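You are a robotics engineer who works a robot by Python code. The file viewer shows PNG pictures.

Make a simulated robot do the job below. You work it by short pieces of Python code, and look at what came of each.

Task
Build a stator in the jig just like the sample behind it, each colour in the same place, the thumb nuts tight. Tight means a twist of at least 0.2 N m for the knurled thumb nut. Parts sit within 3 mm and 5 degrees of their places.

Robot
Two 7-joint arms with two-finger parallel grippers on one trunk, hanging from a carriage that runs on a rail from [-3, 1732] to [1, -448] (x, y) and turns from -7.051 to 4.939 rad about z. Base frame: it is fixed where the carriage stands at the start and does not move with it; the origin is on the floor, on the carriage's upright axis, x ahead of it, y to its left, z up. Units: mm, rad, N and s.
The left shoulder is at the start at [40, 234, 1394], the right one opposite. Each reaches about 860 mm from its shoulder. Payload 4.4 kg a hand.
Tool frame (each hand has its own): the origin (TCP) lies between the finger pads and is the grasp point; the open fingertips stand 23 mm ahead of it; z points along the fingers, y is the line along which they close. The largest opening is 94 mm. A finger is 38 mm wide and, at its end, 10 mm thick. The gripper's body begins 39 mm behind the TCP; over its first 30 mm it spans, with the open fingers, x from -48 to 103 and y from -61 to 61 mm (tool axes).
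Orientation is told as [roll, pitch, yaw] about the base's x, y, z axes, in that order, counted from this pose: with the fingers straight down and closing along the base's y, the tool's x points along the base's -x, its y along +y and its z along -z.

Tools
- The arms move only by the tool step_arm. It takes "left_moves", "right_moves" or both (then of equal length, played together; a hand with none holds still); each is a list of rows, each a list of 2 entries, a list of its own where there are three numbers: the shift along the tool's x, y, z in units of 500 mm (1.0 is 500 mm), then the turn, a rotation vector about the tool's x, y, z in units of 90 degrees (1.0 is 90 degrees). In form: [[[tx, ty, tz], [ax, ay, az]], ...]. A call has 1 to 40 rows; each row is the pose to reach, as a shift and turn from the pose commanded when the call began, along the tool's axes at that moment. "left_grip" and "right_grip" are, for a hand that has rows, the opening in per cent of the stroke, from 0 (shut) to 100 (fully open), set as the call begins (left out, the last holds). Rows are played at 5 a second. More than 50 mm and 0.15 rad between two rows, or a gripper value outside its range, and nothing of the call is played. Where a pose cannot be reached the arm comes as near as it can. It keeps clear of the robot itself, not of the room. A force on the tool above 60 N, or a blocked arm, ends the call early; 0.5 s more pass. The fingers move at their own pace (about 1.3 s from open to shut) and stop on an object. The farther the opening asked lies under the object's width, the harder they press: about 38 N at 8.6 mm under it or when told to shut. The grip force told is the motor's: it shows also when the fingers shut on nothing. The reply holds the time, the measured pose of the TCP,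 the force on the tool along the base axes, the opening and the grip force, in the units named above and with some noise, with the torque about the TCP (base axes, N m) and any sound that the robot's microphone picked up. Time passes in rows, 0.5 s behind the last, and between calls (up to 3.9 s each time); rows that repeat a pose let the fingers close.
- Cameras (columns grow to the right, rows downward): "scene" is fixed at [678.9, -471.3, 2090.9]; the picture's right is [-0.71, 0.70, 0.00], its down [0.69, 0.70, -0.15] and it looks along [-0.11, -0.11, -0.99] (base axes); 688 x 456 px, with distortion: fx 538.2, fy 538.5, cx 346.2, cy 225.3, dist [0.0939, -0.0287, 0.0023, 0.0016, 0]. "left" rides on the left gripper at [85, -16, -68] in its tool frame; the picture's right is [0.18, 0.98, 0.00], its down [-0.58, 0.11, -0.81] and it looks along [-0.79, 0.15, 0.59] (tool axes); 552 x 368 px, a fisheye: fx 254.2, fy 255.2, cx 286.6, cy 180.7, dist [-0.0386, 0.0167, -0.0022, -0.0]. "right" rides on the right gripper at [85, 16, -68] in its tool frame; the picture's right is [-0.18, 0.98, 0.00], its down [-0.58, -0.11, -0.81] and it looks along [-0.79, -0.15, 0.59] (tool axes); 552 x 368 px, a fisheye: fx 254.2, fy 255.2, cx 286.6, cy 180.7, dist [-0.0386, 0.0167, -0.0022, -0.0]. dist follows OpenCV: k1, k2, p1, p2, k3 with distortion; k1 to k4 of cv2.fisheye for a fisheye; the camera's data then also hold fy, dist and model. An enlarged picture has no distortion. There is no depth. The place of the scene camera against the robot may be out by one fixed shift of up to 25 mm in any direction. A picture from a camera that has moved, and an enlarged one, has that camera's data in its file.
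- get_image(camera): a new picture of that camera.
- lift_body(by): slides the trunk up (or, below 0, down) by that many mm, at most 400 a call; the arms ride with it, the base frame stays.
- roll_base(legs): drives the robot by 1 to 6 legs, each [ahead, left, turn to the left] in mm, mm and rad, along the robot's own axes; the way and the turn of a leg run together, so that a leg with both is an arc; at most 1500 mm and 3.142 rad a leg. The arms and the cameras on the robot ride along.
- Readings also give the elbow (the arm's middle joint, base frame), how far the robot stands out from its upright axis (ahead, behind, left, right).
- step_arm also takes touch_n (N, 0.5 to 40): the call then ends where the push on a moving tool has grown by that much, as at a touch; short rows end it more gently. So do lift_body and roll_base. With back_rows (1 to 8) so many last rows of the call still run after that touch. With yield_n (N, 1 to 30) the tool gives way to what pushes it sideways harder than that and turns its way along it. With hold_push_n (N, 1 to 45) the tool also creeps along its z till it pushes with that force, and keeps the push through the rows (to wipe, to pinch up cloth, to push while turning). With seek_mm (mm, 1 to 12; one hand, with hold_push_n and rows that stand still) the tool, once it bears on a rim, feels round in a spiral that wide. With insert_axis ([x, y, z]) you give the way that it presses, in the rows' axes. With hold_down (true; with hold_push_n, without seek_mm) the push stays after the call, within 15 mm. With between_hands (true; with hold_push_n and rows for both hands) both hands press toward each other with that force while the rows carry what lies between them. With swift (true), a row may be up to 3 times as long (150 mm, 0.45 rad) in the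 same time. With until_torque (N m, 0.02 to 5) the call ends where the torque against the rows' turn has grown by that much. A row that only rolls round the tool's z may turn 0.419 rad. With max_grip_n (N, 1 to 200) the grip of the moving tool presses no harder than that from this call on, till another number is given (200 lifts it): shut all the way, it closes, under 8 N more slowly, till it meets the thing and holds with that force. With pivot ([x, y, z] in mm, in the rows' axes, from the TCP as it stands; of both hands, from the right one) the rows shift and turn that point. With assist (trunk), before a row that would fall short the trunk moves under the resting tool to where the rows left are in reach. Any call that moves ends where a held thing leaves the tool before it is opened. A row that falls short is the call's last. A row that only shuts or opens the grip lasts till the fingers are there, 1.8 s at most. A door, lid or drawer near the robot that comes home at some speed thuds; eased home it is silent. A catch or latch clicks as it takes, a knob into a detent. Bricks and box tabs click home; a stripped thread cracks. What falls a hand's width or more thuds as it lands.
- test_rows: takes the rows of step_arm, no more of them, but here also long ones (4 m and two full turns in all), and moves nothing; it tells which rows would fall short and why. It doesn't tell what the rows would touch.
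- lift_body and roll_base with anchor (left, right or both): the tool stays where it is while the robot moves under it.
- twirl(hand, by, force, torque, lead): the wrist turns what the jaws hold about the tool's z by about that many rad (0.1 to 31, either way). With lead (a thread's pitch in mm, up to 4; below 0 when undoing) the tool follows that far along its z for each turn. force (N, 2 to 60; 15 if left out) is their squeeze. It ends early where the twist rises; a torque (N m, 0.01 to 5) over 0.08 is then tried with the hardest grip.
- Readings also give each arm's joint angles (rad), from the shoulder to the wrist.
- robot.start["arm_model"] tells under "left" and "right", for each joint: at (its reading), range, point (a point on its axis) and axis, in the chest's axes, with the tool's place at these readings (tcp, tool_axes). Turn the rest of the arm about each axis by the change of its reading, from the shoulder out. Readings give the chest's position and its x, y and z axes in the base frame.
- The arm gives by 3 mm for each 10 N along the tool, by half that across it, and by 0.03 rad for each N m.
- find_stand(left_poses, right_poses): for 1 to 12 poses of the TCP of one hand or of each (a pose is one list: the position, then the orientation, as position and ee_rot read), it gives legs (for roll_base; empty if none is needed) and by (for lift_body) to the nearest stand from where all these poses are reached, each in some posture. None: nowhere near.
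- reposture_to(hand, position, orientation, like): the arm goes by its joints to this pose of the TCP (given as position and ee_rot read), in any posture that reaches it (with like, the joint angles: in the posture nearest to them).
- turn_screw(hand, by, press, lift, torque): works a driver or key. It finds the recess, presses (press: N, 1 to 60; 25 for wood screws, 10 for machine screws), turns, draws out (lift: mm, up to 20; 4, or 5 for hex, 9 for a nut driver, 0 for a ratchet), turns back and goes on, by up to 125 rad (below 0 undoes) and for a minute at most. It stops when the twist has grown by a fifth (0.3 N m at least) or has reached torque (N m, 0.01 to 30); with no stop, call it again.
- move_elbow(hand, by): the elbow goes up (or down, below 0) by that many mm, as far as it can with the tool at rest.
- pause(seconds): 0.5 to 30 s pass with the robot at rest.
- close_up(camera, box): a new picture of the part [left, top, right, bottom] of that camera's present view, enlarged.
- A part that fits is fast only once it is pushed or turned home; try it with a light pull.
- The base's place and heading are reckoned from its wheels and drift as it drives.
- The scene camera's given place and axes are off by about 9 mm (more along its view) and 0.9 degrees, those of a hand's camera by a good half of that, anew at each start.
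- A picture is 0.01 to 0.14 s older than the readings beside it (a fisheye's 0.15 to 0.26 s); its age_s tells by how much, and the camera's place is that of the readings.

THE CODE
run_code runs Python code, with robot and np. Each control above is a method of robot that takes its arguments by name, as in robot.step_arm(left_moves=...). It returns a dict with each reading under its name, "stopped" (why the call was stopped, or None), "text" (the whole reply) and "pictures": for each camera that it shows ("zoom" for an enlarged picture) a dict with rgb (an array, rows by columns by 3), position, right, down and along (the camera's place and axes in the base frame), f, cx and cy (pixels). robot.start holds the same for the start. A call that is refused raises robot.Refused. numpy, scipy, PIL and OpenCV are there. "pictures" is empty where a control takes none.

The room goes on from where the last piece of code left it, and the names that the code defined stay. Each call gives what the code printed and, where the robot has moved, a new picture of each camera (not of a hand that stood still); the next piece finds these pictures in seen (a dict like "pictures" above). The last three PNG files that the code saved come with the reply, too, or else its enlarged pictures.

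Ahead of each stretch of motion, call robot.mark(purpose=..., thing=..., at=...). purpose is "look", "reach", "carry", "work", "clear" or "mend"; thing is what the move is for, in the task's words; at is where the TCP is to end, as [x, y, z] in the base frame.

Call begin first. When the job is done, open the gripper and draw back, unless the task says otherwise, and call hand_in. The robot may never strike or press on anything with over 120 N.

Request:
begin()

```text
The code runs in /workdir/runs/start0.
time: 0.0
left_position: [444.6, -62.5, 1111.3]
left_ee_rot: [-0.001, -0.001, 0.001]
left_force: [-0.5, 0.3, -0.4]
left_ft_torque: [0.02, -0.02, -0.01]
left_opening: 94.1
left_grip_force: 0.1
left_joint angles: [0.838, 0.035, -1.04, 1.677, 0.806, -2.011, 1.258]
left_elbow: [327.7, 217.3, 1153.1]
right_position: [279.8, -350.7, 1138.5]
right_ee_rot: [-0.001, 0.002, 0.001]
right_force: [-0.1, -0.7, 0.5]
right_ft_torque: [-0.01, 0.02, 0.0]
right_opening: 94.0
right_grip_force: 0.0
right_joint angles: [0.08, 1.415, -0.38, 2.505, 1.236, -1.522, 0.976]
right_elbow: [74.3, -601.6, 1327.2]
trunk travel left (down, up): [-531.0, 239.0]
robot x, y, heading: [2.1, -0.4, 0.0]
stands out: [493.0, 94.0, 305.0, 678.0]
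chest position: [1.1, -0.6, 1395.3]
chest axes: [[1.0, 0.0, 0.0], [0.0, 1.0, 0.0], [0.0, 0.0, 1.0]]
at 0 s; pictures: scene, right, left
```

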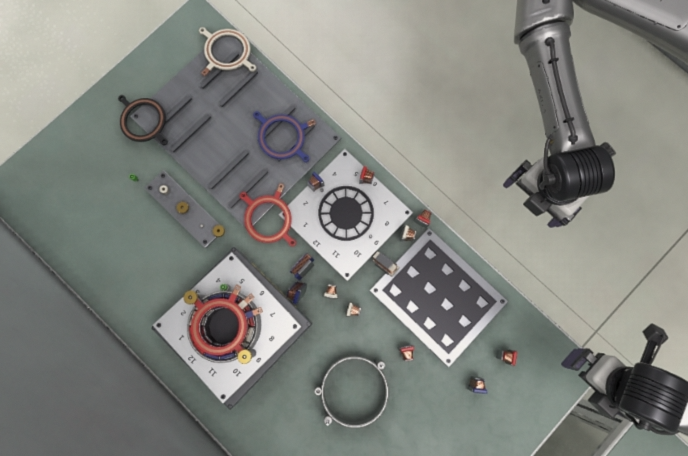

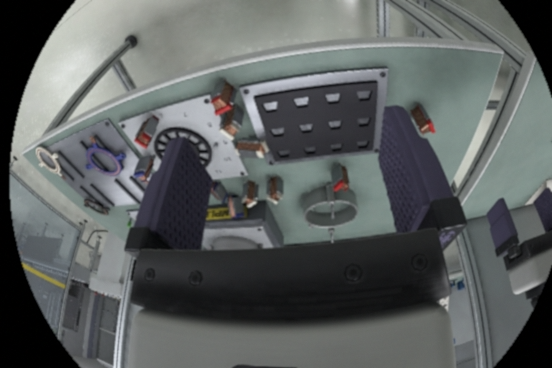

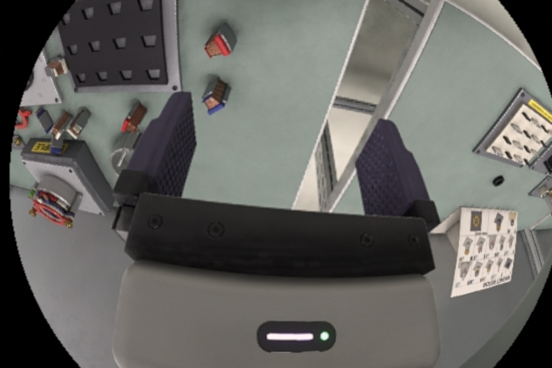

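```python
import os, json
print(robot.start.keys())
for k,v in robot.start.items():
    if k not in('pictures','text'): print(k, v)
for k,p in robot.start['pictures'].items():
    print(k,{a:b for a,b in p.items() if a!='rgb'})
r=robot.close_up(camera='scene',box=[140,235,320,415])
print(r['text']); print({a:b for a,b in r['pictures']['zoom'].items() if a!='rgb'}, r['pictures']['zoom']['rgb'].shape)
r2=robot.close_up(camera='scene',box=[270,135,440,305])
r3=robot.close_up(camera='scene',box=[100,10,350,260])
print([m for m in dir(robot) if not m.startswith('_')])
```

```text
dict_keys(['stopped', 'text', 'time', 'left_position', 'left_ee_rot', 'left_force', 'left_ft_torque', 'left_opening', 'left_grip_force', 'left_joint angles', 'left_elbow', 'right_position', 'right_ee_rot', 'right_force', 'right_ft_torque', 'right_opening', 'right_grip_force', 'right_joint angles', 'right_elbow', 'trunk travel left (down, up)', 'robot x, y, heading', 'stands out', 'chest position', 'chest axes', 'pictures', 'arm_model'])
stopped None
time 0.0
left_position [444.6, -62.5, 1111.3]
left_ee_rot [-0.001, -0.001, 0.001]
left_force [-0.5, 0.3, -0.4]
left_ft_torque [0.02, -0.02, -0.01]
left_opening 94.1
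left_grip_force 0.1
left_joint angles [0.838, 0.035, -1.04, 1.677, 0.806, -2.011, 1.258]
left_elbow [327.7, 217.3, 1153.1]
right_position [279.8, -350.7, 1138.5]
right_ee_rot [-0.001, 0.002, 0.001]
right_force [-0.1, -0.7, 0.5]
right_ft_torque [-0.01, 0.02, 0.0]
right_opening 94.0
right_grip_force 0.0
right_joint angles [0.08, 1.415, -0.38, 2.505, 1.236, -1.522, 0.976]
right_elbow [74.3, -601.6, 1327.2]
trunk travel left (down, up) [-531.0, 239.0]
robot x, y, heading [2.1, -0.4, 0.0]
stands out [493.0, 94.0, 305.0, 678.0]
chest position [1.1, -0.6, 1395.3]
chest axes [[1.0, 0.0, 0.0], [0.0, 1.0, 0.0], [0.0, 0.0, 1.0]]
arm_model {'left': {'at': [0.83811, 0.03473, -1.04109, 1.67796, 0.80652, -2.0101, 1.25803], 'range': [[-1.15192, 2.96706], [-0.40143, 2.56563], [-2.56563, 2.56563], [0.03491, 2.51327], [-2.86234, 2.86234], [-2.00713, 2.00713], [-3.00197, 3.00197]], 'point': [[40.0, 161.4, 0.0], [40.0, 234.4, 0.0], [123.5, 238.2, -75.1], [329.5, 220.4, -239.2], [382.8, 128.9, -214.5], [444.5, -61.7, -120.4], [444.5, -61.7, -175.4]], 'axis': [[0.0, -1.0, 0.0], [0.6688, 0.0, 0.7434], [-0.743, -0.0347, 0.6684], [-0.5641, -0.505, -0.6532], [-0.2786, 0.8612, -0.4251], [-0.9515, -0.3078, 0.0001], [0.0002, -0.0001, 1.0]], 'slides': [False, False, False, False, False, False, False], 'tcp': [444.5, -61.7, -282.4], 'tool_axes': [[-1.0, -0.0001, 0.0002], [-0.0001, 1.0, 0.0001], [-0.0002, 0.0001, -1.0]]}, 'right': {'at': [0.07959, 1.41494, -0.38083, 2.5042, 1.23639, -1.52193, 0.97599], 'range': [[-1.15192, 2.96706], [-0.40143, 2.56563], [-2.56563, 2.56563], [0.03491, 2.51327], [-2.86234, 2.86234], [-2.00713, 2.00713], [-3.00197, 3.00197]], 'point': [[40.0, -161.4, 0.0], [40.0, -234.3, 0.0], [41.4, -345.3, -17.4], [74.5, -602.5, -67.1], [156.8, -533.2, -82.5], [280.4, -349.8, -93.4], [280.4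, -349.9, -148.4]], 'axis': [[0.0, -1.0, 0.0], [-0.9968, 0.0, -0.0795], [0.0123, -0.9879, -0.1548], [0.2976, -0.1441, 0.9437], [0.5582, 0.8283, -0.0495], [0.8293, -0.5588, 0.0009], [0.0003, -0.0011, -1.0]], 'slides': [False, False, False, False, False, False, False], 'tcp': [280.4, -350.0, -255.4], 'tool_axes': [[-1.0, -0.0019, -0.0003], [-0.0019, 1.0, -0.0011], [0.0003, -0.0011, -1.0]]}}
scene {'position': array([ 678.9, -471.3, 2090.9]), 'right': array([-0.712 ,  0.7022,  0.    ]), 'down': array([ 0.6943,  0.7039, -0.1501]), 'along': array([-0.1054, -0.1069, -0.9887]), 'f': 538.2, 'cx': 346.2, 'cy': 225.3, 'fy': 538.5, 'dist': array([ 0.0939, -0.0287,  0.0023,  0.0016,  0.    ]), 'model': 'radial', 'age_s': 0.04}
right {'position': array([ 194.4, -334.8, 1205.7]), 'right': array([ 0.1818,  0.9834, -0.001 ]), 'down': array([ 0.5825, -0.1069,  0.8057]), 'along': array([ 0.7922, -0.1471, -0.5923]), 'f': 254.2, 'cx': 286.6, 'cy': 180.7, 'fy': 255.2, 'dist': array([-0.0386,  0.0167, -0.0022, -0.    ]), 'model': 'fisheye', 'age_s': 0.176}
left {'position': array([ 359.5,  -77.6, 1178.8]), 'right': array([-0.1834,  0.983 ,  0.001 ]), 'down': array([0.5824, 0.1078, 0.8057]), 'along': array([ 0.7919,  0.1484, -0.5923]), 'f': 254.2, 'cx': 286.6, 'cy': 180.7, 'fy': 255.2, 'dist': array([-0.0386,  0.0167, -0.0022, -0.    ]), 'model': 'fisheye', 'age_s': 0.206}
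2.55 times; it has an f, cx and cy of its own
{'position': array([ 678.9, -471.3, 2090.9]), 'right': array([-0.712 ,  0.7022,  0.    ]), 'down': array([ 0.6943,  0.7039, -0.1501]), 'along': array([-0.1054, -0.1069, -0.9887]), 'f': 1370.5, 'cx': 636.5, 'cy': -24.1, 'age_s': 0.04} (452, 688, 3)
['Refused', 'start']
at 0 s; pictures: 002_zoom.png, 003_zoom.png, 004_zoom.png
```

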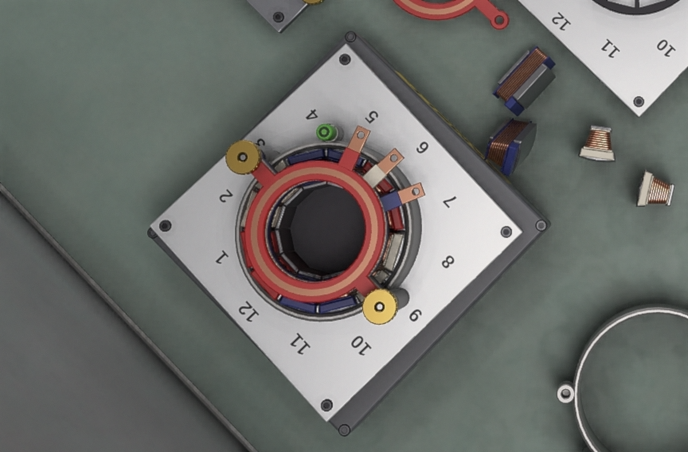

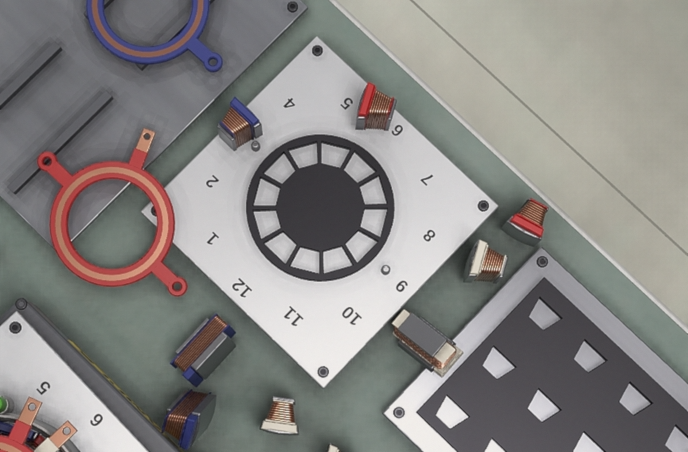

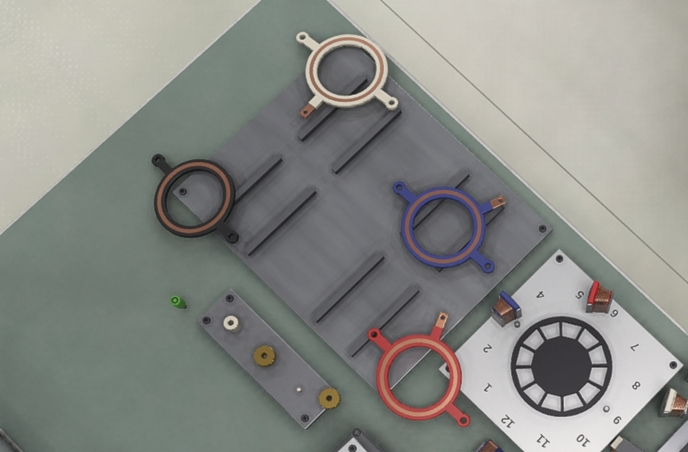

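```python
from PIL import Image
def zoom(cam,box,name=None):
    r=robot.close_up(camera=cam,box=[int(b) for b in box])
    p=r['pictures']['zoom']
    if name: Image.fromarray(p['rgb']).save(name+'.png')
    return p
Z={}
Z['s1']=zoom('scene',[168,280,282,372],'s1')
Z['s2']=zoom('scene',[190,272,290,332],'s2')
Z['s3']=zoom('scene',[170,315,285,385],'s3')
```

```text
at 0 s; pictures: s1.png, s2.png, s3.png
```

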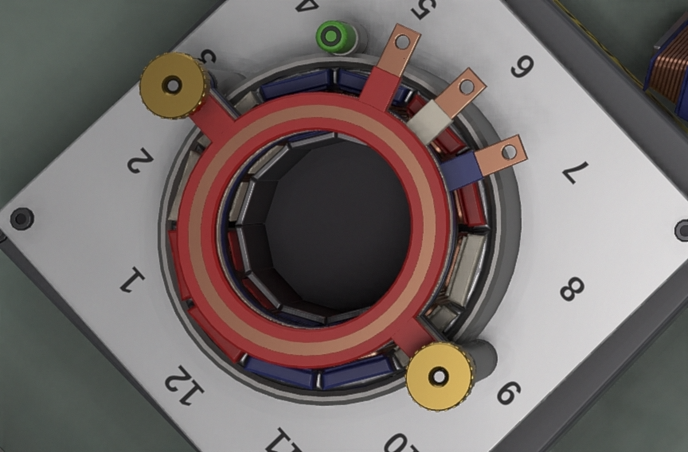

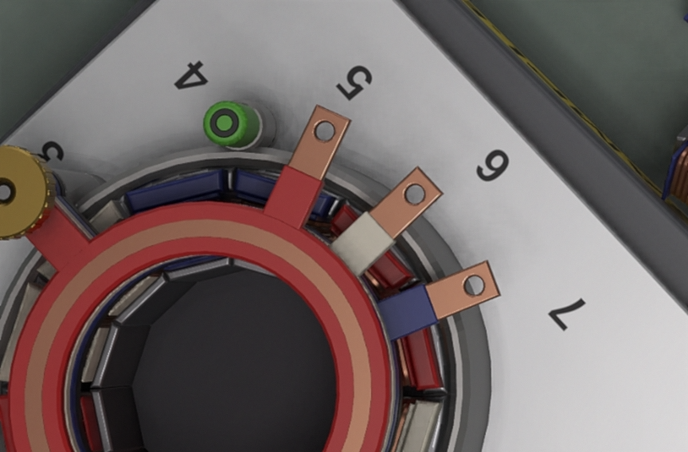

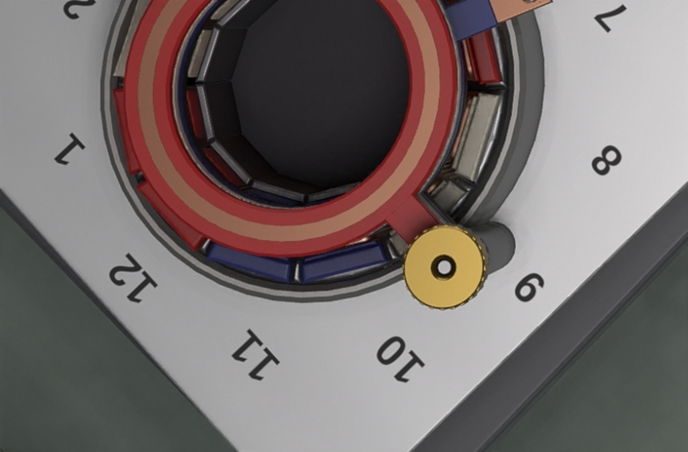

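```python
Z['l1']=zoom('left',[10,130,130,240],'l1')
Z['r1']=zoom('right',[130,70,290,250],'r1')
Z['l2']=zoom('left',[430,190,540,310],'l2')
```

```text
at 0 s; pictures: l1.png, r1.png, l2.png
```

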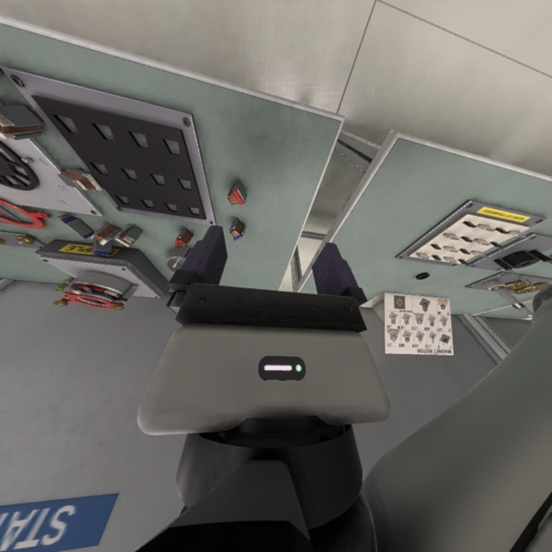

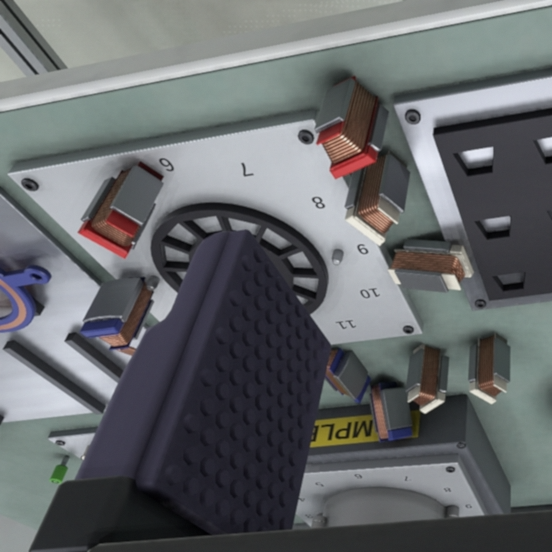

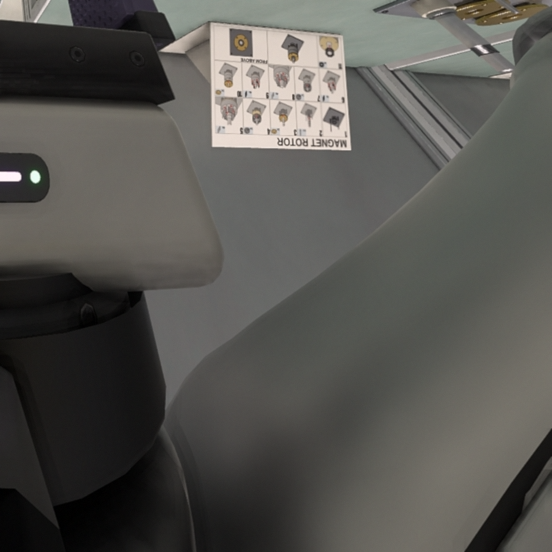

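```python
Z['a1']=zoom('scene',[290,160,404,236],'a1')
Z['a2']=zoom('scene',[275,245,389,325],'a2')
Z['a3']=zoom('scene',[350,200,464,285],'a3')
```

```text
at 0 s; pictures: a1.png, a2.png, a3.png
```

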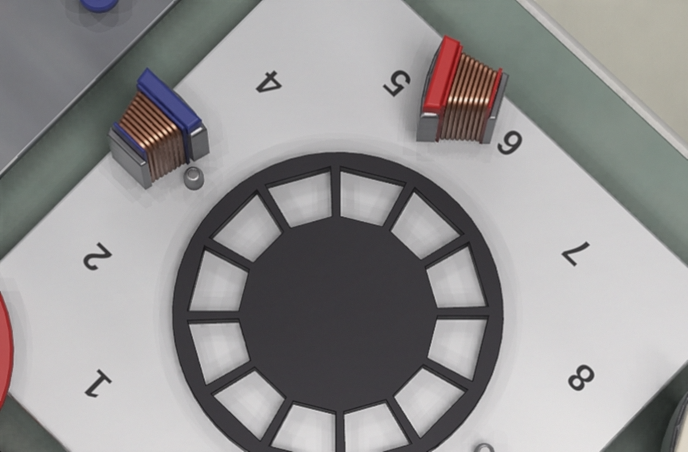

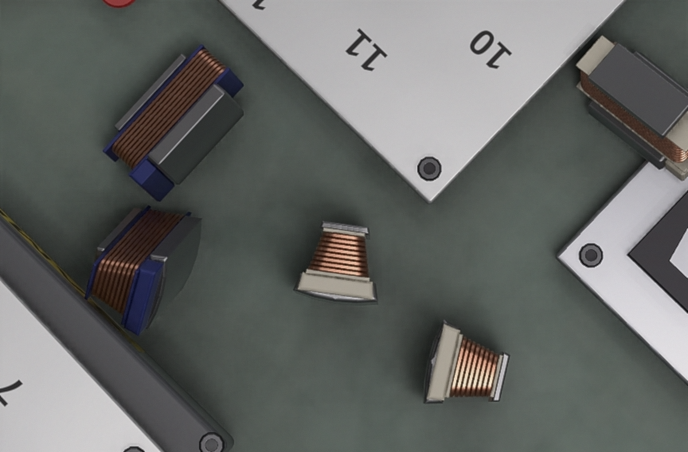

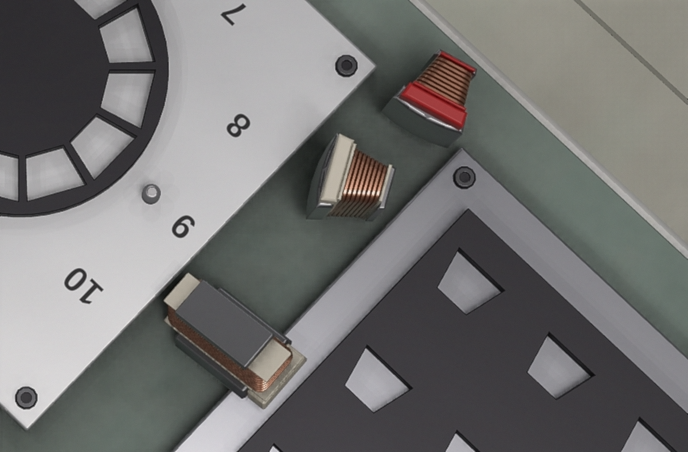

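```python
Z['a4']=zoom('scene',[300,345,424,435],'a4')
Z['a5']=zoom('scene',[440,330,554,406],'a5')
Z['a6']=zoom('scene',[120,165,244,255],'a6')
```

```text
at 0 s; pictures: a4.png, a5.png, a6.png
```

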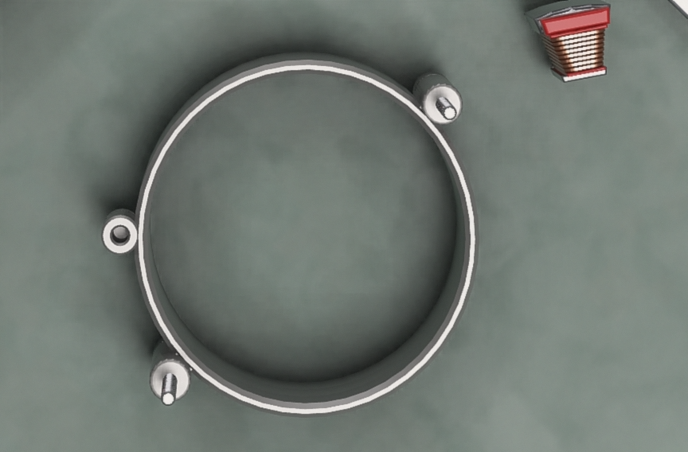

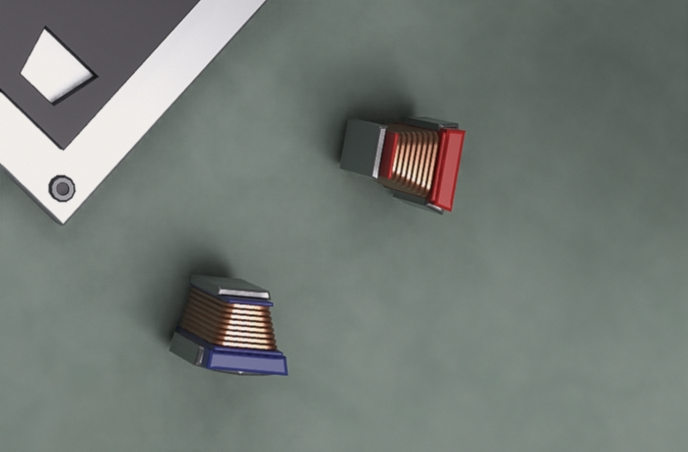

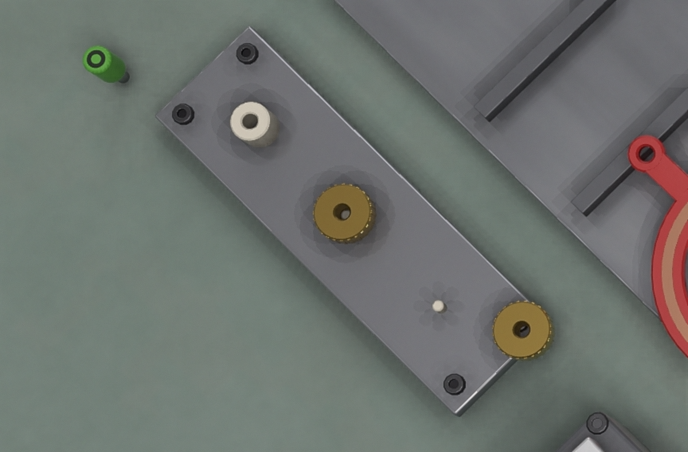

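```python
Z['a7']=zoom('scene',[90,80,204,160],'a7')
Z['a8']=zoom('scene',[175,15,289,91],'a8')
Z['a9']=zoom('scene',[210,100,350,255],'a9')
```

```text
at 0 s; pictures: a7.png, a8.png, a9.png
```

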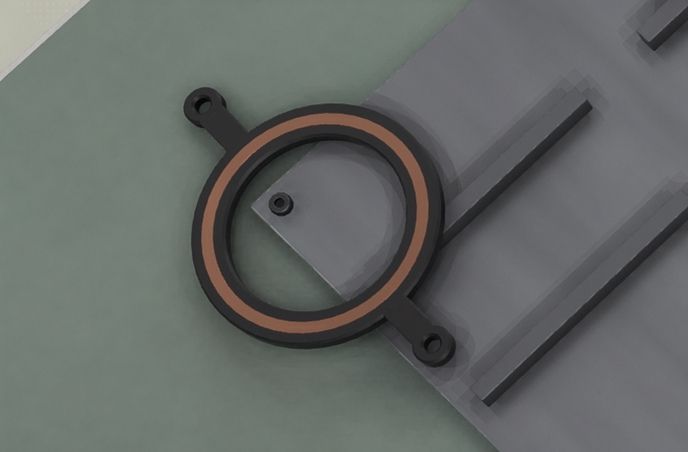

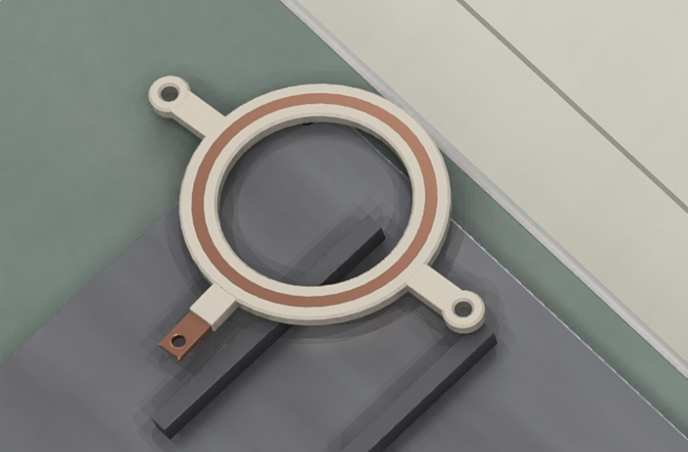

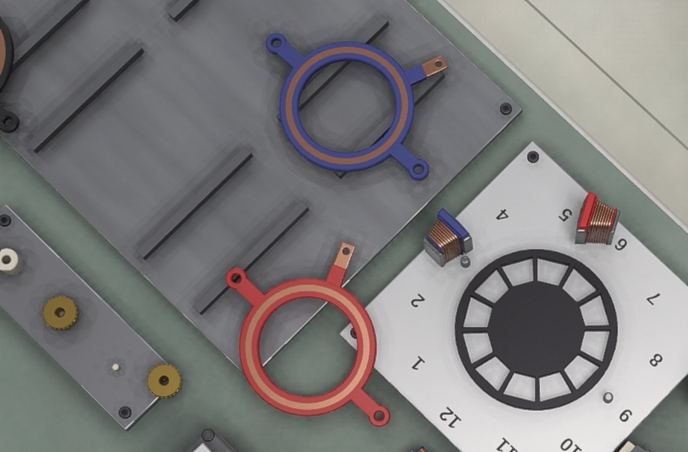

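```python
import cv2
from scipy.spatial.transform import Rotation as Rot
from scipy.optimize import least_squares
np.set_printoptions(precision=2,suppress=True,linewidth=160)
def camR(p): 
    M=np.array([p['right'],p['down'],p['along']],float).T
    u,s,vt=np.linalg.svd(M); return u@vt
def ray_c(p,uv):
    uv=np.atleast_2d(np.array(uv,float))
    m=p.get('model')
    if m is None:
        d=np.c_[(uv[:,0]-p['cx'])/p['f'],(uv[:,1]-p['cy'])/p.get('fy',p['f']),np.ones(len(uv))]
    else:
        K=np.array([[p['f'],0,p['cx']],[0,p['fy'],p['cy']],[0,0,1]])
        if m=='radial':
            n=cv2.undistortPoints(uv.reshape(-1,1,2),K,np.array(p['dist'])).reshape(-1,2); d=np.c_[n,np.ones(len(n))]
        else:
            x=(uv[:,0]-p['cx'])/p['f']; y=(uv[:,1]-p['cy'])/p['fy']; td=np.hypot(x,y); t=td.copy(); k=p['dist']
            for _ in range(20): t=td/(1+k[0]*t**2+k[1]*t**4+k[2]*t**6+k[3]*t**8)
            s=np.sin(t)/np.maximum(td,1e-9); d=np.c_[x*s,y*s,np.cos(t)]
    return d/np.linalg.norm(d,axis=1)[:,None]
def ray(p,uv): return ray_c(p,uv)@camR(p).T
def onz(p,uv,z):
    d=ray(p,uv); o=np.array(p['position']); return np.squeeze(o+d*((z-o[2])/d[:,2])[:,None])
def tri(obs):
    A=np.zeros((3,3));b=np.zeros(3)
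    for p,uv in obs:
        d=ray(p,uv)[0];M=np.eye(3)-np.outer(d,d);A+=M;b+=M@p['position']
    X=np.linalg.solve(A,b)
    return X,[np.linalg.norm(np.cross(X-p['position'],ray(p,uv)[0])) for p,uv in obs]
for k in ['r1','l1','a3']: print(k,{a:b for a,b in Z[k].items() if a!='rgb'})
print('jig screw 7/8',tri([(Z['a3'],(346,65)),(Z['r1'],(305,136))]))
print('jig screw 10/11',tri([(Z['a3'],(26,397)),(Z['r1'],(408,329))]))
print('tray screw',tri([(Z['a3'],(464,176)),(Z['r1'],(412,117)),(Z['l1'],(18,81))]))
print('pin9',tri([(Z['a3'],(151,192)),(Z['r1'],(337,254))]))
S=robot.start['pictures']['scene']
for n,uv in dict(jig=(346,213),sample=(225,328),housing=(355,391),red=(268,218),blue=(282,135),white=(228,49),black=(143,119),sensor=(134,178),nut1=(182,208),nut2=(218,231),c11=(509,356),c12=(478,383)).items(): print(n,onz(S,uv,870))
```

```text
r1 {'position': array([ 194.4, -334.8, 1205.7]), 'right': array([ 0.18,  0.98, -0.  ]), 'down': array([ 0.58, -0.11,  0.81]), 'along': array([ 0.79, -0.15, -0.59]), 'f': 624.7, 'cx': 517.5, 'cy': 346.6, 'age_s': 0.176}
l1 {'position': array([ 359.5,  -77.6, 1178.8]), 'right': array([-0.18,  0.98,  0.  ]), 'down': array([0.58, 0.11, 0.81]), 'along': array([ 0.79,  0.15, -0.59]), 'f': 128.7, 'cx': 275.8, 'cy': 275.8, 'age_s': 0.206}
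a3 {'position': array([ 678.9, -471.3, 2090.9]), 'right': array([-0.71,  0.7 ,  0.  ]), 'down': array([ 0.69,  0.7 , -0.15]), 'along': array([-0.11, -0.11, -0.99]), 'f': 2869.9, 'cx': 21.6, 'cy': 134.8, 'age_s': 0.04}
jig screw 7/8 (array([ 421.68, -526.62,  836.99]), [np.float64(1.7152947993240124), np.float64(1.7152947993243546)])
jig screw 10/11 (array([ 626.27, -520.77,  848.29]), [np.float64(2.0998431555518815), np.float64(2.0998431555518446)])
tray screw (array([ 417.46, -452.62,  836.45]), [np.float64(4.458924549559671), np.float64(5.86270964225828), np.float64(5.474865642979212)])
pin9 (array([ 524.41, -546.61,  845.7 ]), [np.float64(1.7063917046589054), np.float64(1.7063917046586843)])
jig [ 528.97 -624.    870.  ]
sample [ 900.96 -628.34  870.  ]
housing [ 790.51 -331.2   870.  ]
red [ 664.66 -741.5   870.  ]
blue [ 505.54 -861.87  870.  ]
white [  450.84 -1104.61   870.  ]
black [  710.1  -1115.24   870.  ]
sensor [  818.48 -1024.19   870.  ]
nut1 [ 788.17 -896.02  870.  ]
nut2 [ 766.1  -799.43  870.  ]
c11 [ 498.21 -149.22  870.  ]
c12 [ 587.89 -157.39  870.  ]
at 0 s; pictures: none, as the robot has not moved
```

```python
Z['r2']=zoom('right',[205,165,295,225],'r2')
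Z['r3']=zoom('right',[200,70,275,165],'r3')
Z['r4']=zoom('right',[75,105,165,215],'r4')
for k in ['r2','r3','r4']: print(k,{a:b for a,b in Z[k].items() if a in('f','cx','cy')},Z[k]['rgb'].shape)
```

```text
r2 {'f': 1485.5, 'cx': 501.8, 'cy': 187.6} (552, 552, 3)
r3 {'f': 1287.0, 'cx': 553.2, 'cy': 631.0} (552, 552, 3)
r4 {'f': 823.7, 'cx': 984.4, 'cy': 374.7} (552, 552, 3)
at 0 s; pictures: r2.png, r3.png, r4.png
```

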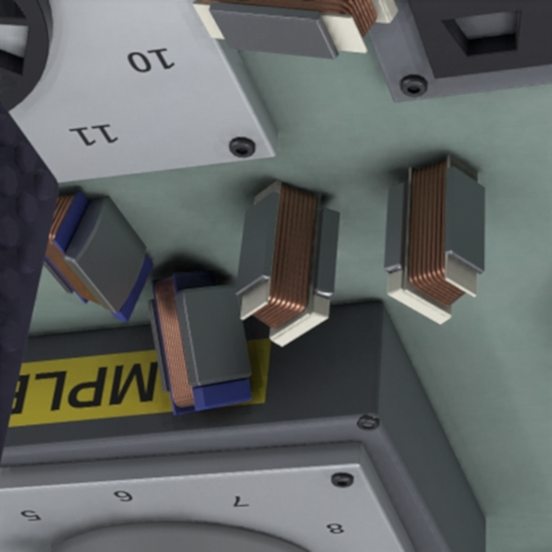

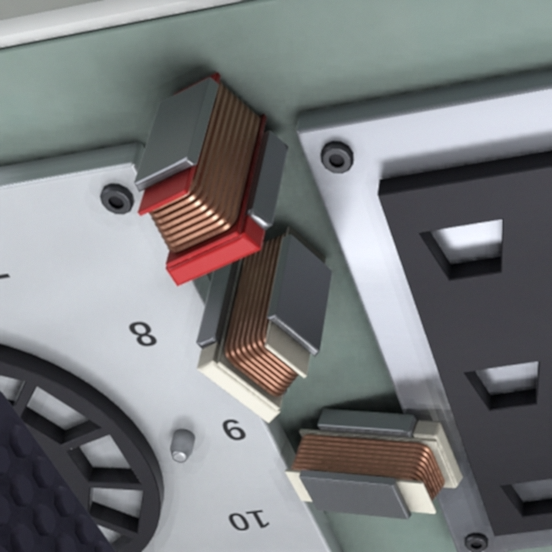

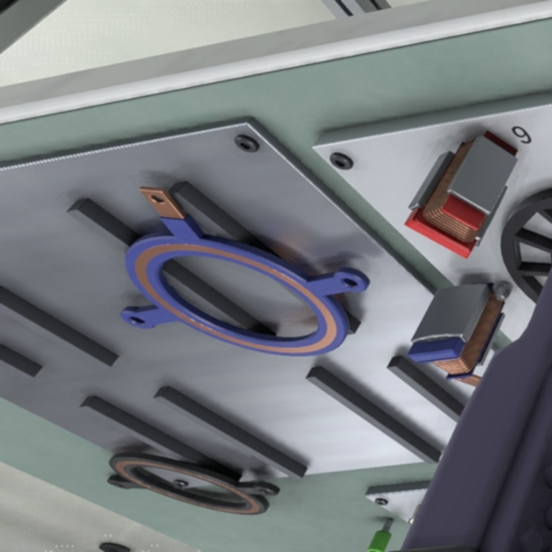

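```python
Z['f1']=zoom('scene',[490,140,604,236],'f1')
Z['f2']=zoom('right',[110,120,240,260],'f2')
Z['f3']=zoom('right',[360,95,480,240],'f3')
for k in ['f1','f2','f3']: print(k,{a:b for a,b in Z[k].items() if a in('f','cx','cy')},Z[k]['rgb'].shape)
```

```text
f1 {'f': 2556.7, 'cx': -594.0, 'cy': 402.0} (452, 688, 3)
f2 {'f': 779.6, 'cx': 696.5, 'cy': 236.9} (552, 552, 3)
f3 {'f': 720.8, 'cx': -206.1, 'cy': 330.2} (552, 552, 3)
at 0 s; pictures: f1.png, f2.png, f3.png
```

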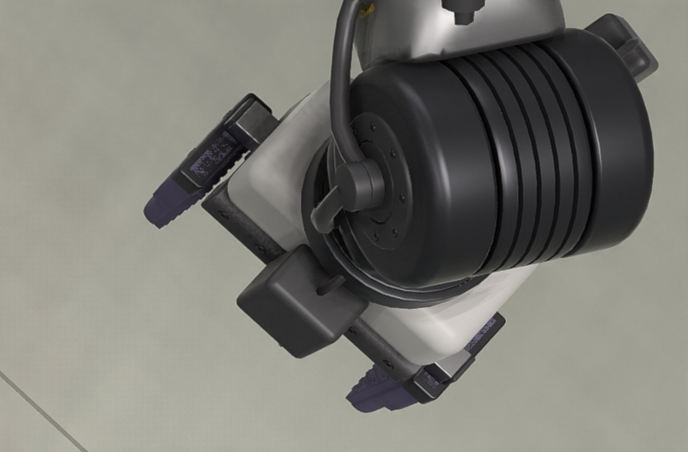

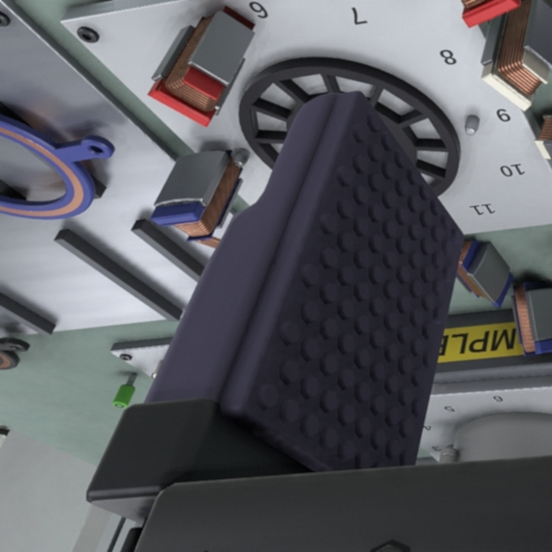

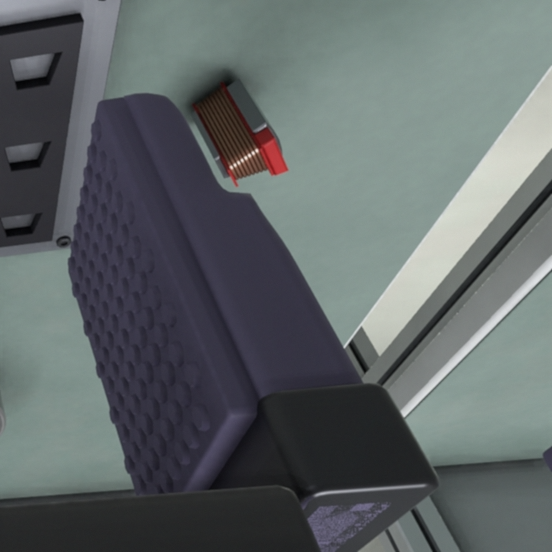

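```python
R0=np.diag([-1.,1,-1])
def toolR(e): return Rot.from_euler('xyz',e).as_matrix()@R0
def pose_of(r,h): return np.array(r[h+'_position'],float),toolR(r[h+'_ee_rot'])
p0,Rr=pose_of(robot.start,'right')
def on_tool_plane(p,uv,y,p0,Rr):
    o=Rr.T@(p['position']-p0); d=Rr.T@ray(p,uv)[0]; return o+d*(y-o[1])/d[1]
for uv in [(362,92),(463,236),(228,412),(415,466),(320,470)]: print(on_tool_plane(Z['f2'],uv,-47,p0,Rr))
for uv in [(98,102),(68,262),(238,412),(135,492)]: print(on_tool_plane(Z['f3'],uv,47,p0,Rr))
AM=robot.start['arm_model']
def fk(h,q):
    m=AM[h]; T=np.eye(4); pts=[]
    for i in range(7):
        a=np.array(m['axis'][i]);a=a/np.linalg.norm(a);c=np.array(m['point'][i])
        pts.append(T[:3,:3]@c+T[:3,3])
        Ri=Rot.from_rotvec(a*(q[i]-m['at'][i])).as_matrix(); Ti=np.eye(4);Ti[:3,:3]=Ri;Ti[:3,3]=c-Ri@c; T=T@Ti
    return T[:3,:3]@np.array(m['tcp'])+T[:3,3],T[:3,:3]@np.array(m['tool_axes']).T,np.array(pts)
for e in [0.035,0.2,0.4,0.6,1.0]:
    q=np.array(AM['right']['at']);q[3]=e;_,_,pts=fk('right',q);print(e,np.linalg.norm(pts[5]-pts[1]))
for n,P in dict(sensor=[821,-1035,890,0,0,0],black=[680,-1100,870,0,0,0],housing=[740,-350,900,0,0,0],jig=[528,-628,900,0,0,0]).items():
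    print(n,robot.find_stand(right_poses=[P])['text'])
```

```text
[ 15.97 -47.    17.87]
[-19.6  -47.    17.28]
[ 18.36 -47.   -33.22]
[-20.26 -47.   -25.36]
[  1.05 -47.   -33.42]
[14.82 47.   20.1 ]
[-20.5  47.   20.5]
[ 17.82  47.   -32.28]
[-21.39  47.   -23.7 ]
0.035 701.0610359606217
0.2 702.8349868990227
0.4 698.6078307645679
0.6 687.435023776793
1.0 644.7754780746005
sensor legs: None
by: None
black legs: None
by: None
housing legs: [[0.1, -73.1, 0.0], [0.0, 0.0, 1.047]]
by: -200.0
jig legs: [[0.3, -148.1, 0.0]]
by: -200.0
at 0 s; pictures: scene
```

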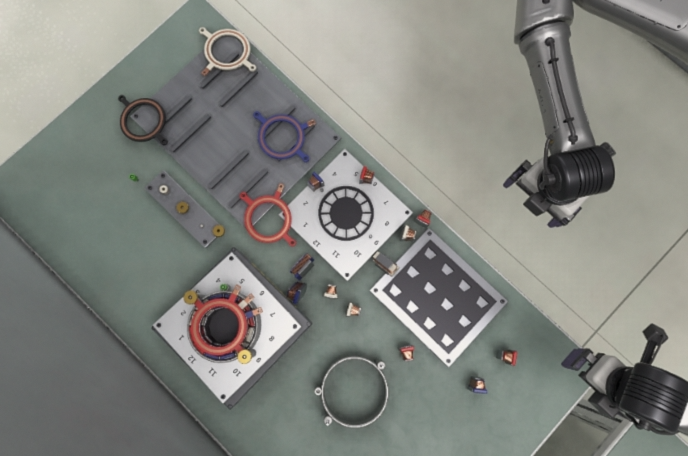

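```python
for n,P in dict(sensor=[821,-1035,880],black=[690,-1110,865]).items():
  for pit in [-0.2,-0.35,-0.5,-0.65,-0.8,-1.0]:
    print(n,pit,robot.find_stand(right_poses=[P+[0,pit,-0.65]])['text'].replace('\n',' '))
print(toolR([0,-0.5,0]))
for n,P in dict(black=[660,-1085,865],black2=[640,-1070,865],nut=[790,-903,870]).items():
    print(n,robot.find_stand(right_poses=[P+[0,0,-0.65]])['text'].replace('\n',' '))
```

```text
sensor -0.2 legs: None by: None
sensor -0.35 legs: None by: None
sensor -0.5 legs: None by: None
sensor -0.65 legs: None by: None
sensor -0.8 legs: [[0.9, -444.8, 0.0], [0.0, 0.0, 0.524]] by: -400.0
sensor -1.0 legs: [[0.9, -444.8, 0.0], [0.0, 0.0, 0.524]] by: -400.0
black -0.2 legs: None by: None
black -0.35 legs: [[0.9, -444.8, 0.0], [0.0, 0.0, 0.524]] by: -400.0
black -0.5 legs: [[0.9, -444.8, 0.0], [0.0, 0.0, 0.524]] by: -300.0
black -0.65 legs: [[0.9, -444.8, 0.0], [0.0, 0.0, 0.524]] by: -400.0
black -0.8 legs: [[0.9, -444.8, 0.0], [0.0, 0.0, 0.524]] by: -400.0
black -1.0 legs: [[0.9, -444.8, 0.0], [0.0, 0.0, 0.524]] by: -400.0
[[-0.88  0.    0.48]
 [ 0.    1.    0.  ]
 [-0.48  0.   -0.88]]
black legs: None by: None
black2 legs: [[0.9, -444.8, 0.0], [0.0, 0.0, 0.524]] by: -300.0
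nut legs: None by: None
at 0 s; pictures: scene
```

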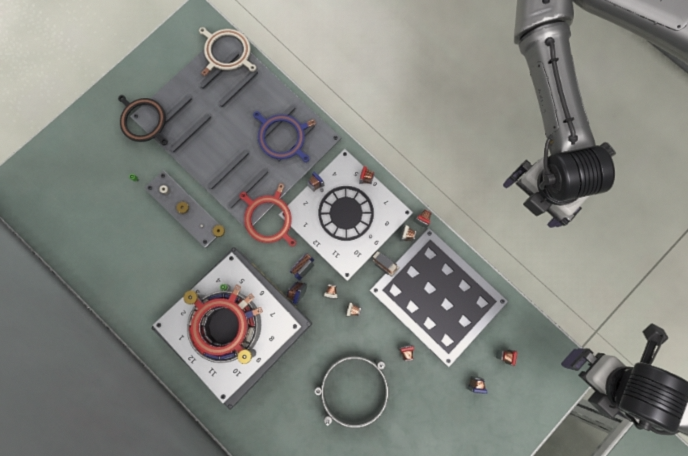

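```python
from scipy.spatial.transform import Slerp
from scipy.interpolate import CubicSpline, PchipInterpolator
ST={'r':robot.start}
def upd(r):
    if 'right_position' in r: ST['r']=r
    return r
def cur(h='right'): return pose_of(ST['r'],h)
def Rz(a): return Rot.from_euler('z',a).as_matrix()
def RY(yaw,pitch=0,roll=0): return toolR([roll,pitch,yaw])
def rows_from(poses,p0,Rc):
    return [[list(map(float,Rc.T@(p-p0)/500)),list(map(float,Rot.from_matrix(Rc.T@R).as_rotvec()/(np.pi/2)))] for p,R in poses]
def path(wps,vmax=40,wmax=0.135,acc=14,vend=None,blend=25):
    """wps: list of (p,R) starting with the present pose. Rounded corners, eased ends."""
    P=[];Q=[]
    for (a,Ra),(b,Rb) in zip(wps[:-1],wps[1:]):
        rv=Rot.from_matrix(Rb@Ra.T).as_rotvec()
        L=max(np.linalg.norm(b-a),np.linalg.norm(rv)/wmax*vmax,1e-6); n=max(2,int(np.ceil(L)))
        for t in np.arange(n)/n:
            P.append(a+(b-a)*t); Q.append(Rot.from_rotvec(rv*t).as_matrix()@Ra)
    P.append(wps[-1][0]);Q.append(wps[-1][1]);P=np.array(P,float);Q=np.array(Q)
    N=len(P);Ps=P.copy();Qs=Q.copy()
    if len(wps)>2:
        for i in range(N):
            w=min(blend,i,N-1-i)
            if w>0:
                Ps[i]=P[i-w:i+w+1].mean(0);u,s,vt=np.linalg.svd(Q[i-w:i+w+1].mean(0));Qs[i]=u@vt
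    ds=np.maximum(np.linalg.norm(np.diff(Ps,axis=0),axis=1),Rot.from_matrix(Qs[1:]@Qs[:-1].transpose(0,2,1)).magnitude()/wmax*vmax)
    s=np.r_[0,np.cumsum(ds)];L=s[-1]
    n=1
    while True:
        k=np.arange(n); v=np.minimum(np.minimum((k+1)*acc,(n-k)*(vend or acc)),vmax)
        if v.sum()>=L: break
        n+=1
    ss=np.cumsum(v)*L/v.sum(); out=[]
    for x in ss:
        f=np.interp(x,s,np.arange(N));i=min(int(f),N-2);t=f-i
        u,_,vt=np.linalg.svd(Qs[i]*(1-t)+Qs[i+1]*t)
        out.append((Ps[i]*(1-t)+Ps[i+1]*t,u@vt))
    out[-1]=(np.array(wps[-1][0],float),wps[-1][1])
    return out
def brief(r,h='right'):
    print('t',r.get('time'),'stop:',r['stopped'],'| pos',r[h+'_position'],'rot',r[h+'_ee_rot'],'F',r[h+'_force'],'T',r[h+'_ft_torque'],'open',r[h+'_opening'],'gf',r[h+'_grip_force'],'\n  q',r[h+'_joint angles'],'elbow',r[h+'_elbow'],'chest',r['chest position'])
    extra=[l for l in r['text'].split('\n') if not any(l.startswith(k) for k in ('time','left_','right_','trunk travel','robot x','stands out','chest '))]
    if extra: print('  ',extra)
def mkrows(wps,h='right',**pk):
    p0,Rc=cur(h)
    poses=path([(p0,Rc)]+[(np.array(p,float),R) for p,R in wps],**pk)
    return rows_from(poses,p0,Rc)
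def test(wps,h='right',**pk):
    rows=mkrows(wps,h,**pk); r=robot.test_rows(**{h+'_moves':rows}); print(len(rows),'rows:',r['text']); return r
def go(wps,h='right',grip=None,hold=0,pk={},**kw):
    rows=mkrows(wps,h,**pk); rows+= [rows[-1]]*hold
    a={h+'_moves':rows}
    if grip is not None: a[h+'_grip']=float(grip)
    r=upd(robot.step_arm(**a,**kw)); brief(r,h); return r
test([([300,250,1150],RY(0.3))],'left')
```

```text
11 rows: left hand would fall short: row 11 (row 11: joint 4 at its end (1 is at the shoulder); short by 14.0 mm and 0.017 rad; the last pose is in reach with the trunk moved by 50.0 mm; with assist the robot looks for a place from which the rows are in reach)
at 0 s; pictures: scene
```

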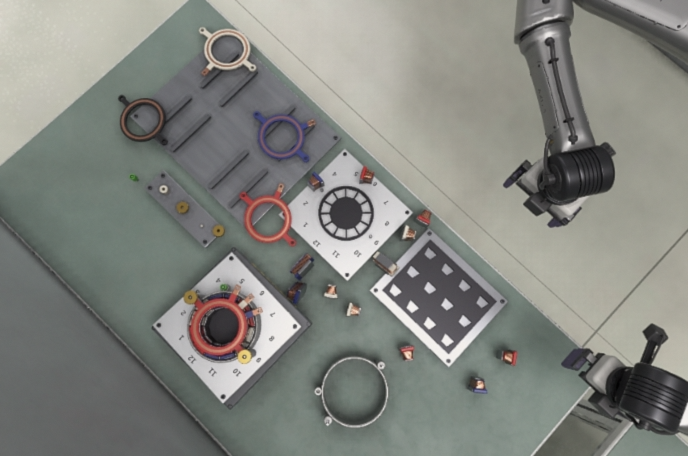

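```python
t=test([([335,260,1111],RY(0.3))],'left')
if 'short' not in t['text']:
    robot.mark(purpose='clear',thing='idle left arm, away from the bench',at=[335,260,1111])
    go([([335,260,1111],RY(0.3))],'left')
    robot.mark(purpose='reach',thing='the jig and its coils',at=[430,-580,1040])
    r=upd(robot.roll_base(legs=[[0.9,-444,0],[0,0,0.6]])); brief(r); print(r['robot x, y, heading'])
```

```text
11 rows: every row is in reach
t 2.7 stop: None | pos [334.7, 259.6, 1112.0] rot [-0.002, 0.0, 0.298] F [0.5, 0.2, 0.7] T [-0.06, 0.01, -0.01] open 94.1 gf 0.1 
  q [0.901, 1.112, -1.241, 2.388, 1.171, -1.583, 1.522] elbow [198.0, 555.8, 1279.1] chest [0.4, 0.1, 1392.8]
   ["left joints allow a turn about the tool's z of: [4.538, -1.571]"]
t 7.2 stop: None | pos [431.1, -574.8, 1138.6] rot [-0.001, 0.001, 0.604] F [-0.9, 0.0, 0.2] T [0.05, -0.02, 0.02] open 94.0 gf 0.0 
  q [0.082, 1.415, -0.379, 2.505, 1.239, -1.524, 0.976] elbow [401.2, -896.4, 1327.9] chest [1.1, -444.0, 1393.0]
[0.4, -447.6, 0.602]
at 7 s; pictures: scene, right, left
```

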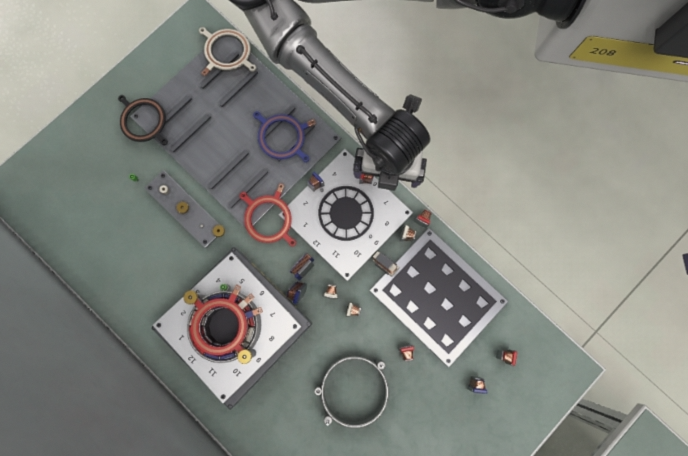

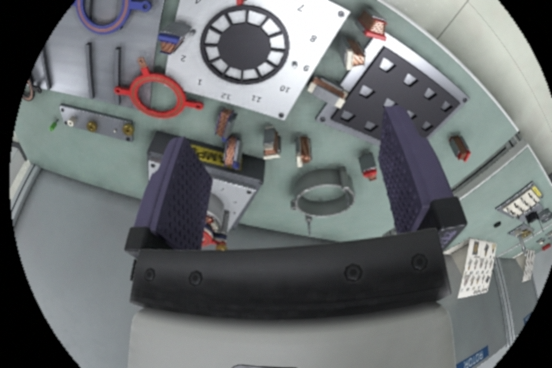

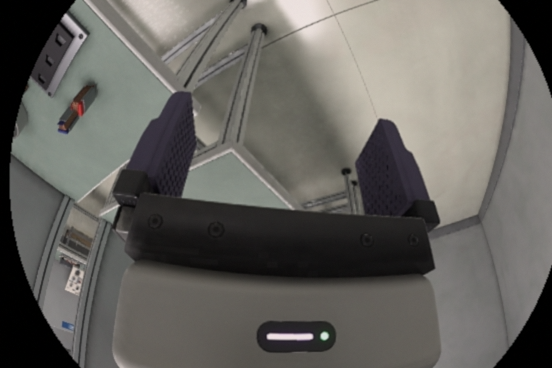

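```python
def hz(name,box,save=True):
    p=zoom('right',box,name if save else None); Z[name]=p
    print(name,{a:np.round(b,1) for a,b in p.items() if a in('f','cx','cy','position')})
    return p
Z['v1']=seen['right']
hz('v1a',[160,0,350,125]); hz('v1b',[205,100,320,180]); hz('v1c',[280,155,380,235])
print(Z['v1']['position'],Z['v1']['along'], repr(Z['v1a']['along'].tolist()),Z['v1b']['along'].tolist())
```

```text
v1a {'position': array([ 351.1, -609.7, 1206.7]), 'f': np.float64(540.8), 'cx': np.float64(379.6), 'cy': np.float64(606.2)}
v1b {'position': array([ 351.1, -609.7, 1206.7]), 'f': np.float64(1137.8), 'cx': np.float64(395.2), 'cy': np.float64(472.3)}
v1c {'position': array([ 351.1, -609.7, 1206.7]), 'f': np.float64(1312.8), 'cx': np.float64(34.3), 'cy': np.float64(196.2)}
[ 351.1 -609.7 1206.7] [ 0.74  0.33 -0.59] [0.737, 0.3269, -0.5915] [0.737, 0.3269, -0.5915]
at 7 s; pictures: v1a.png, v1b.png, v1c.png
```

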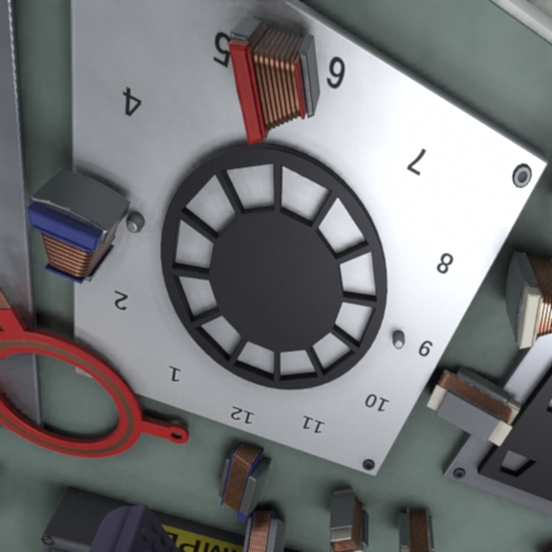

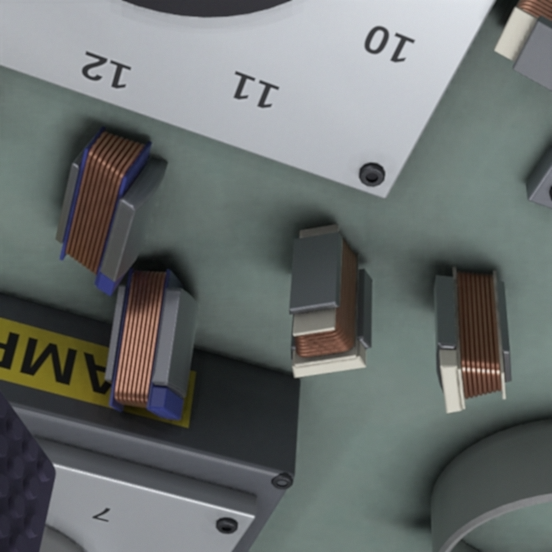

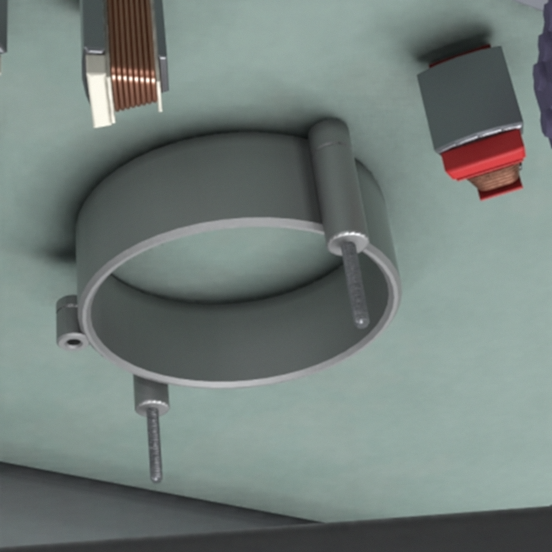

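```python
robot.mark(purpose='reach',thing='red coil on the jig plate',at=[431,-575,1028])
r=upd(robot.lift_body(by=-110)); brief(r)
Z['v2']=robot.get_image(camera='right')['pictures']['right']
hz('v2a',[140,20,330,180]); hz('v2b',[185,0,285,95]); hz('v2c',[290,110,390,190])
```

```text
t 9.1 stop: None | pos [430.8, -572.9, 1029.3] rot [-0.001, 0.001, 0.604] F [0.4, 0.4, -0.3] T [0.0, -0.01, -0.01] open 94.0 gf 0.0 
  q [0.079, 1.415, -0.377, 2.505, 1.237, -1.524, 0.976] elbow [403.2, -899.0, 1218.7] chest [0.6, -444.3, 1283.9]
v2a {'position': array([ 350.6, -610.5, 1097.6]), 'f': np.float64(547.8), 'cx': np.float64(440.1), 'cy': np.float64(517.0)}
v2b {'position': array([ 350.6, -610.5, 1097.6]), 'f': np.float64(919.6), 'cx': np.float64(525.7), 'cy': np.float64(874.2)}
v2c {'position': array([ 350.6, -610.5, 1097.6]), 'f': np.float64(1269.9), 'cx': np.float64(-16.9), 'cy': np.float64(444.7)}
at 9 s; pictures: scene, right, left, v2a.png, v2b.png, v2c.png
```

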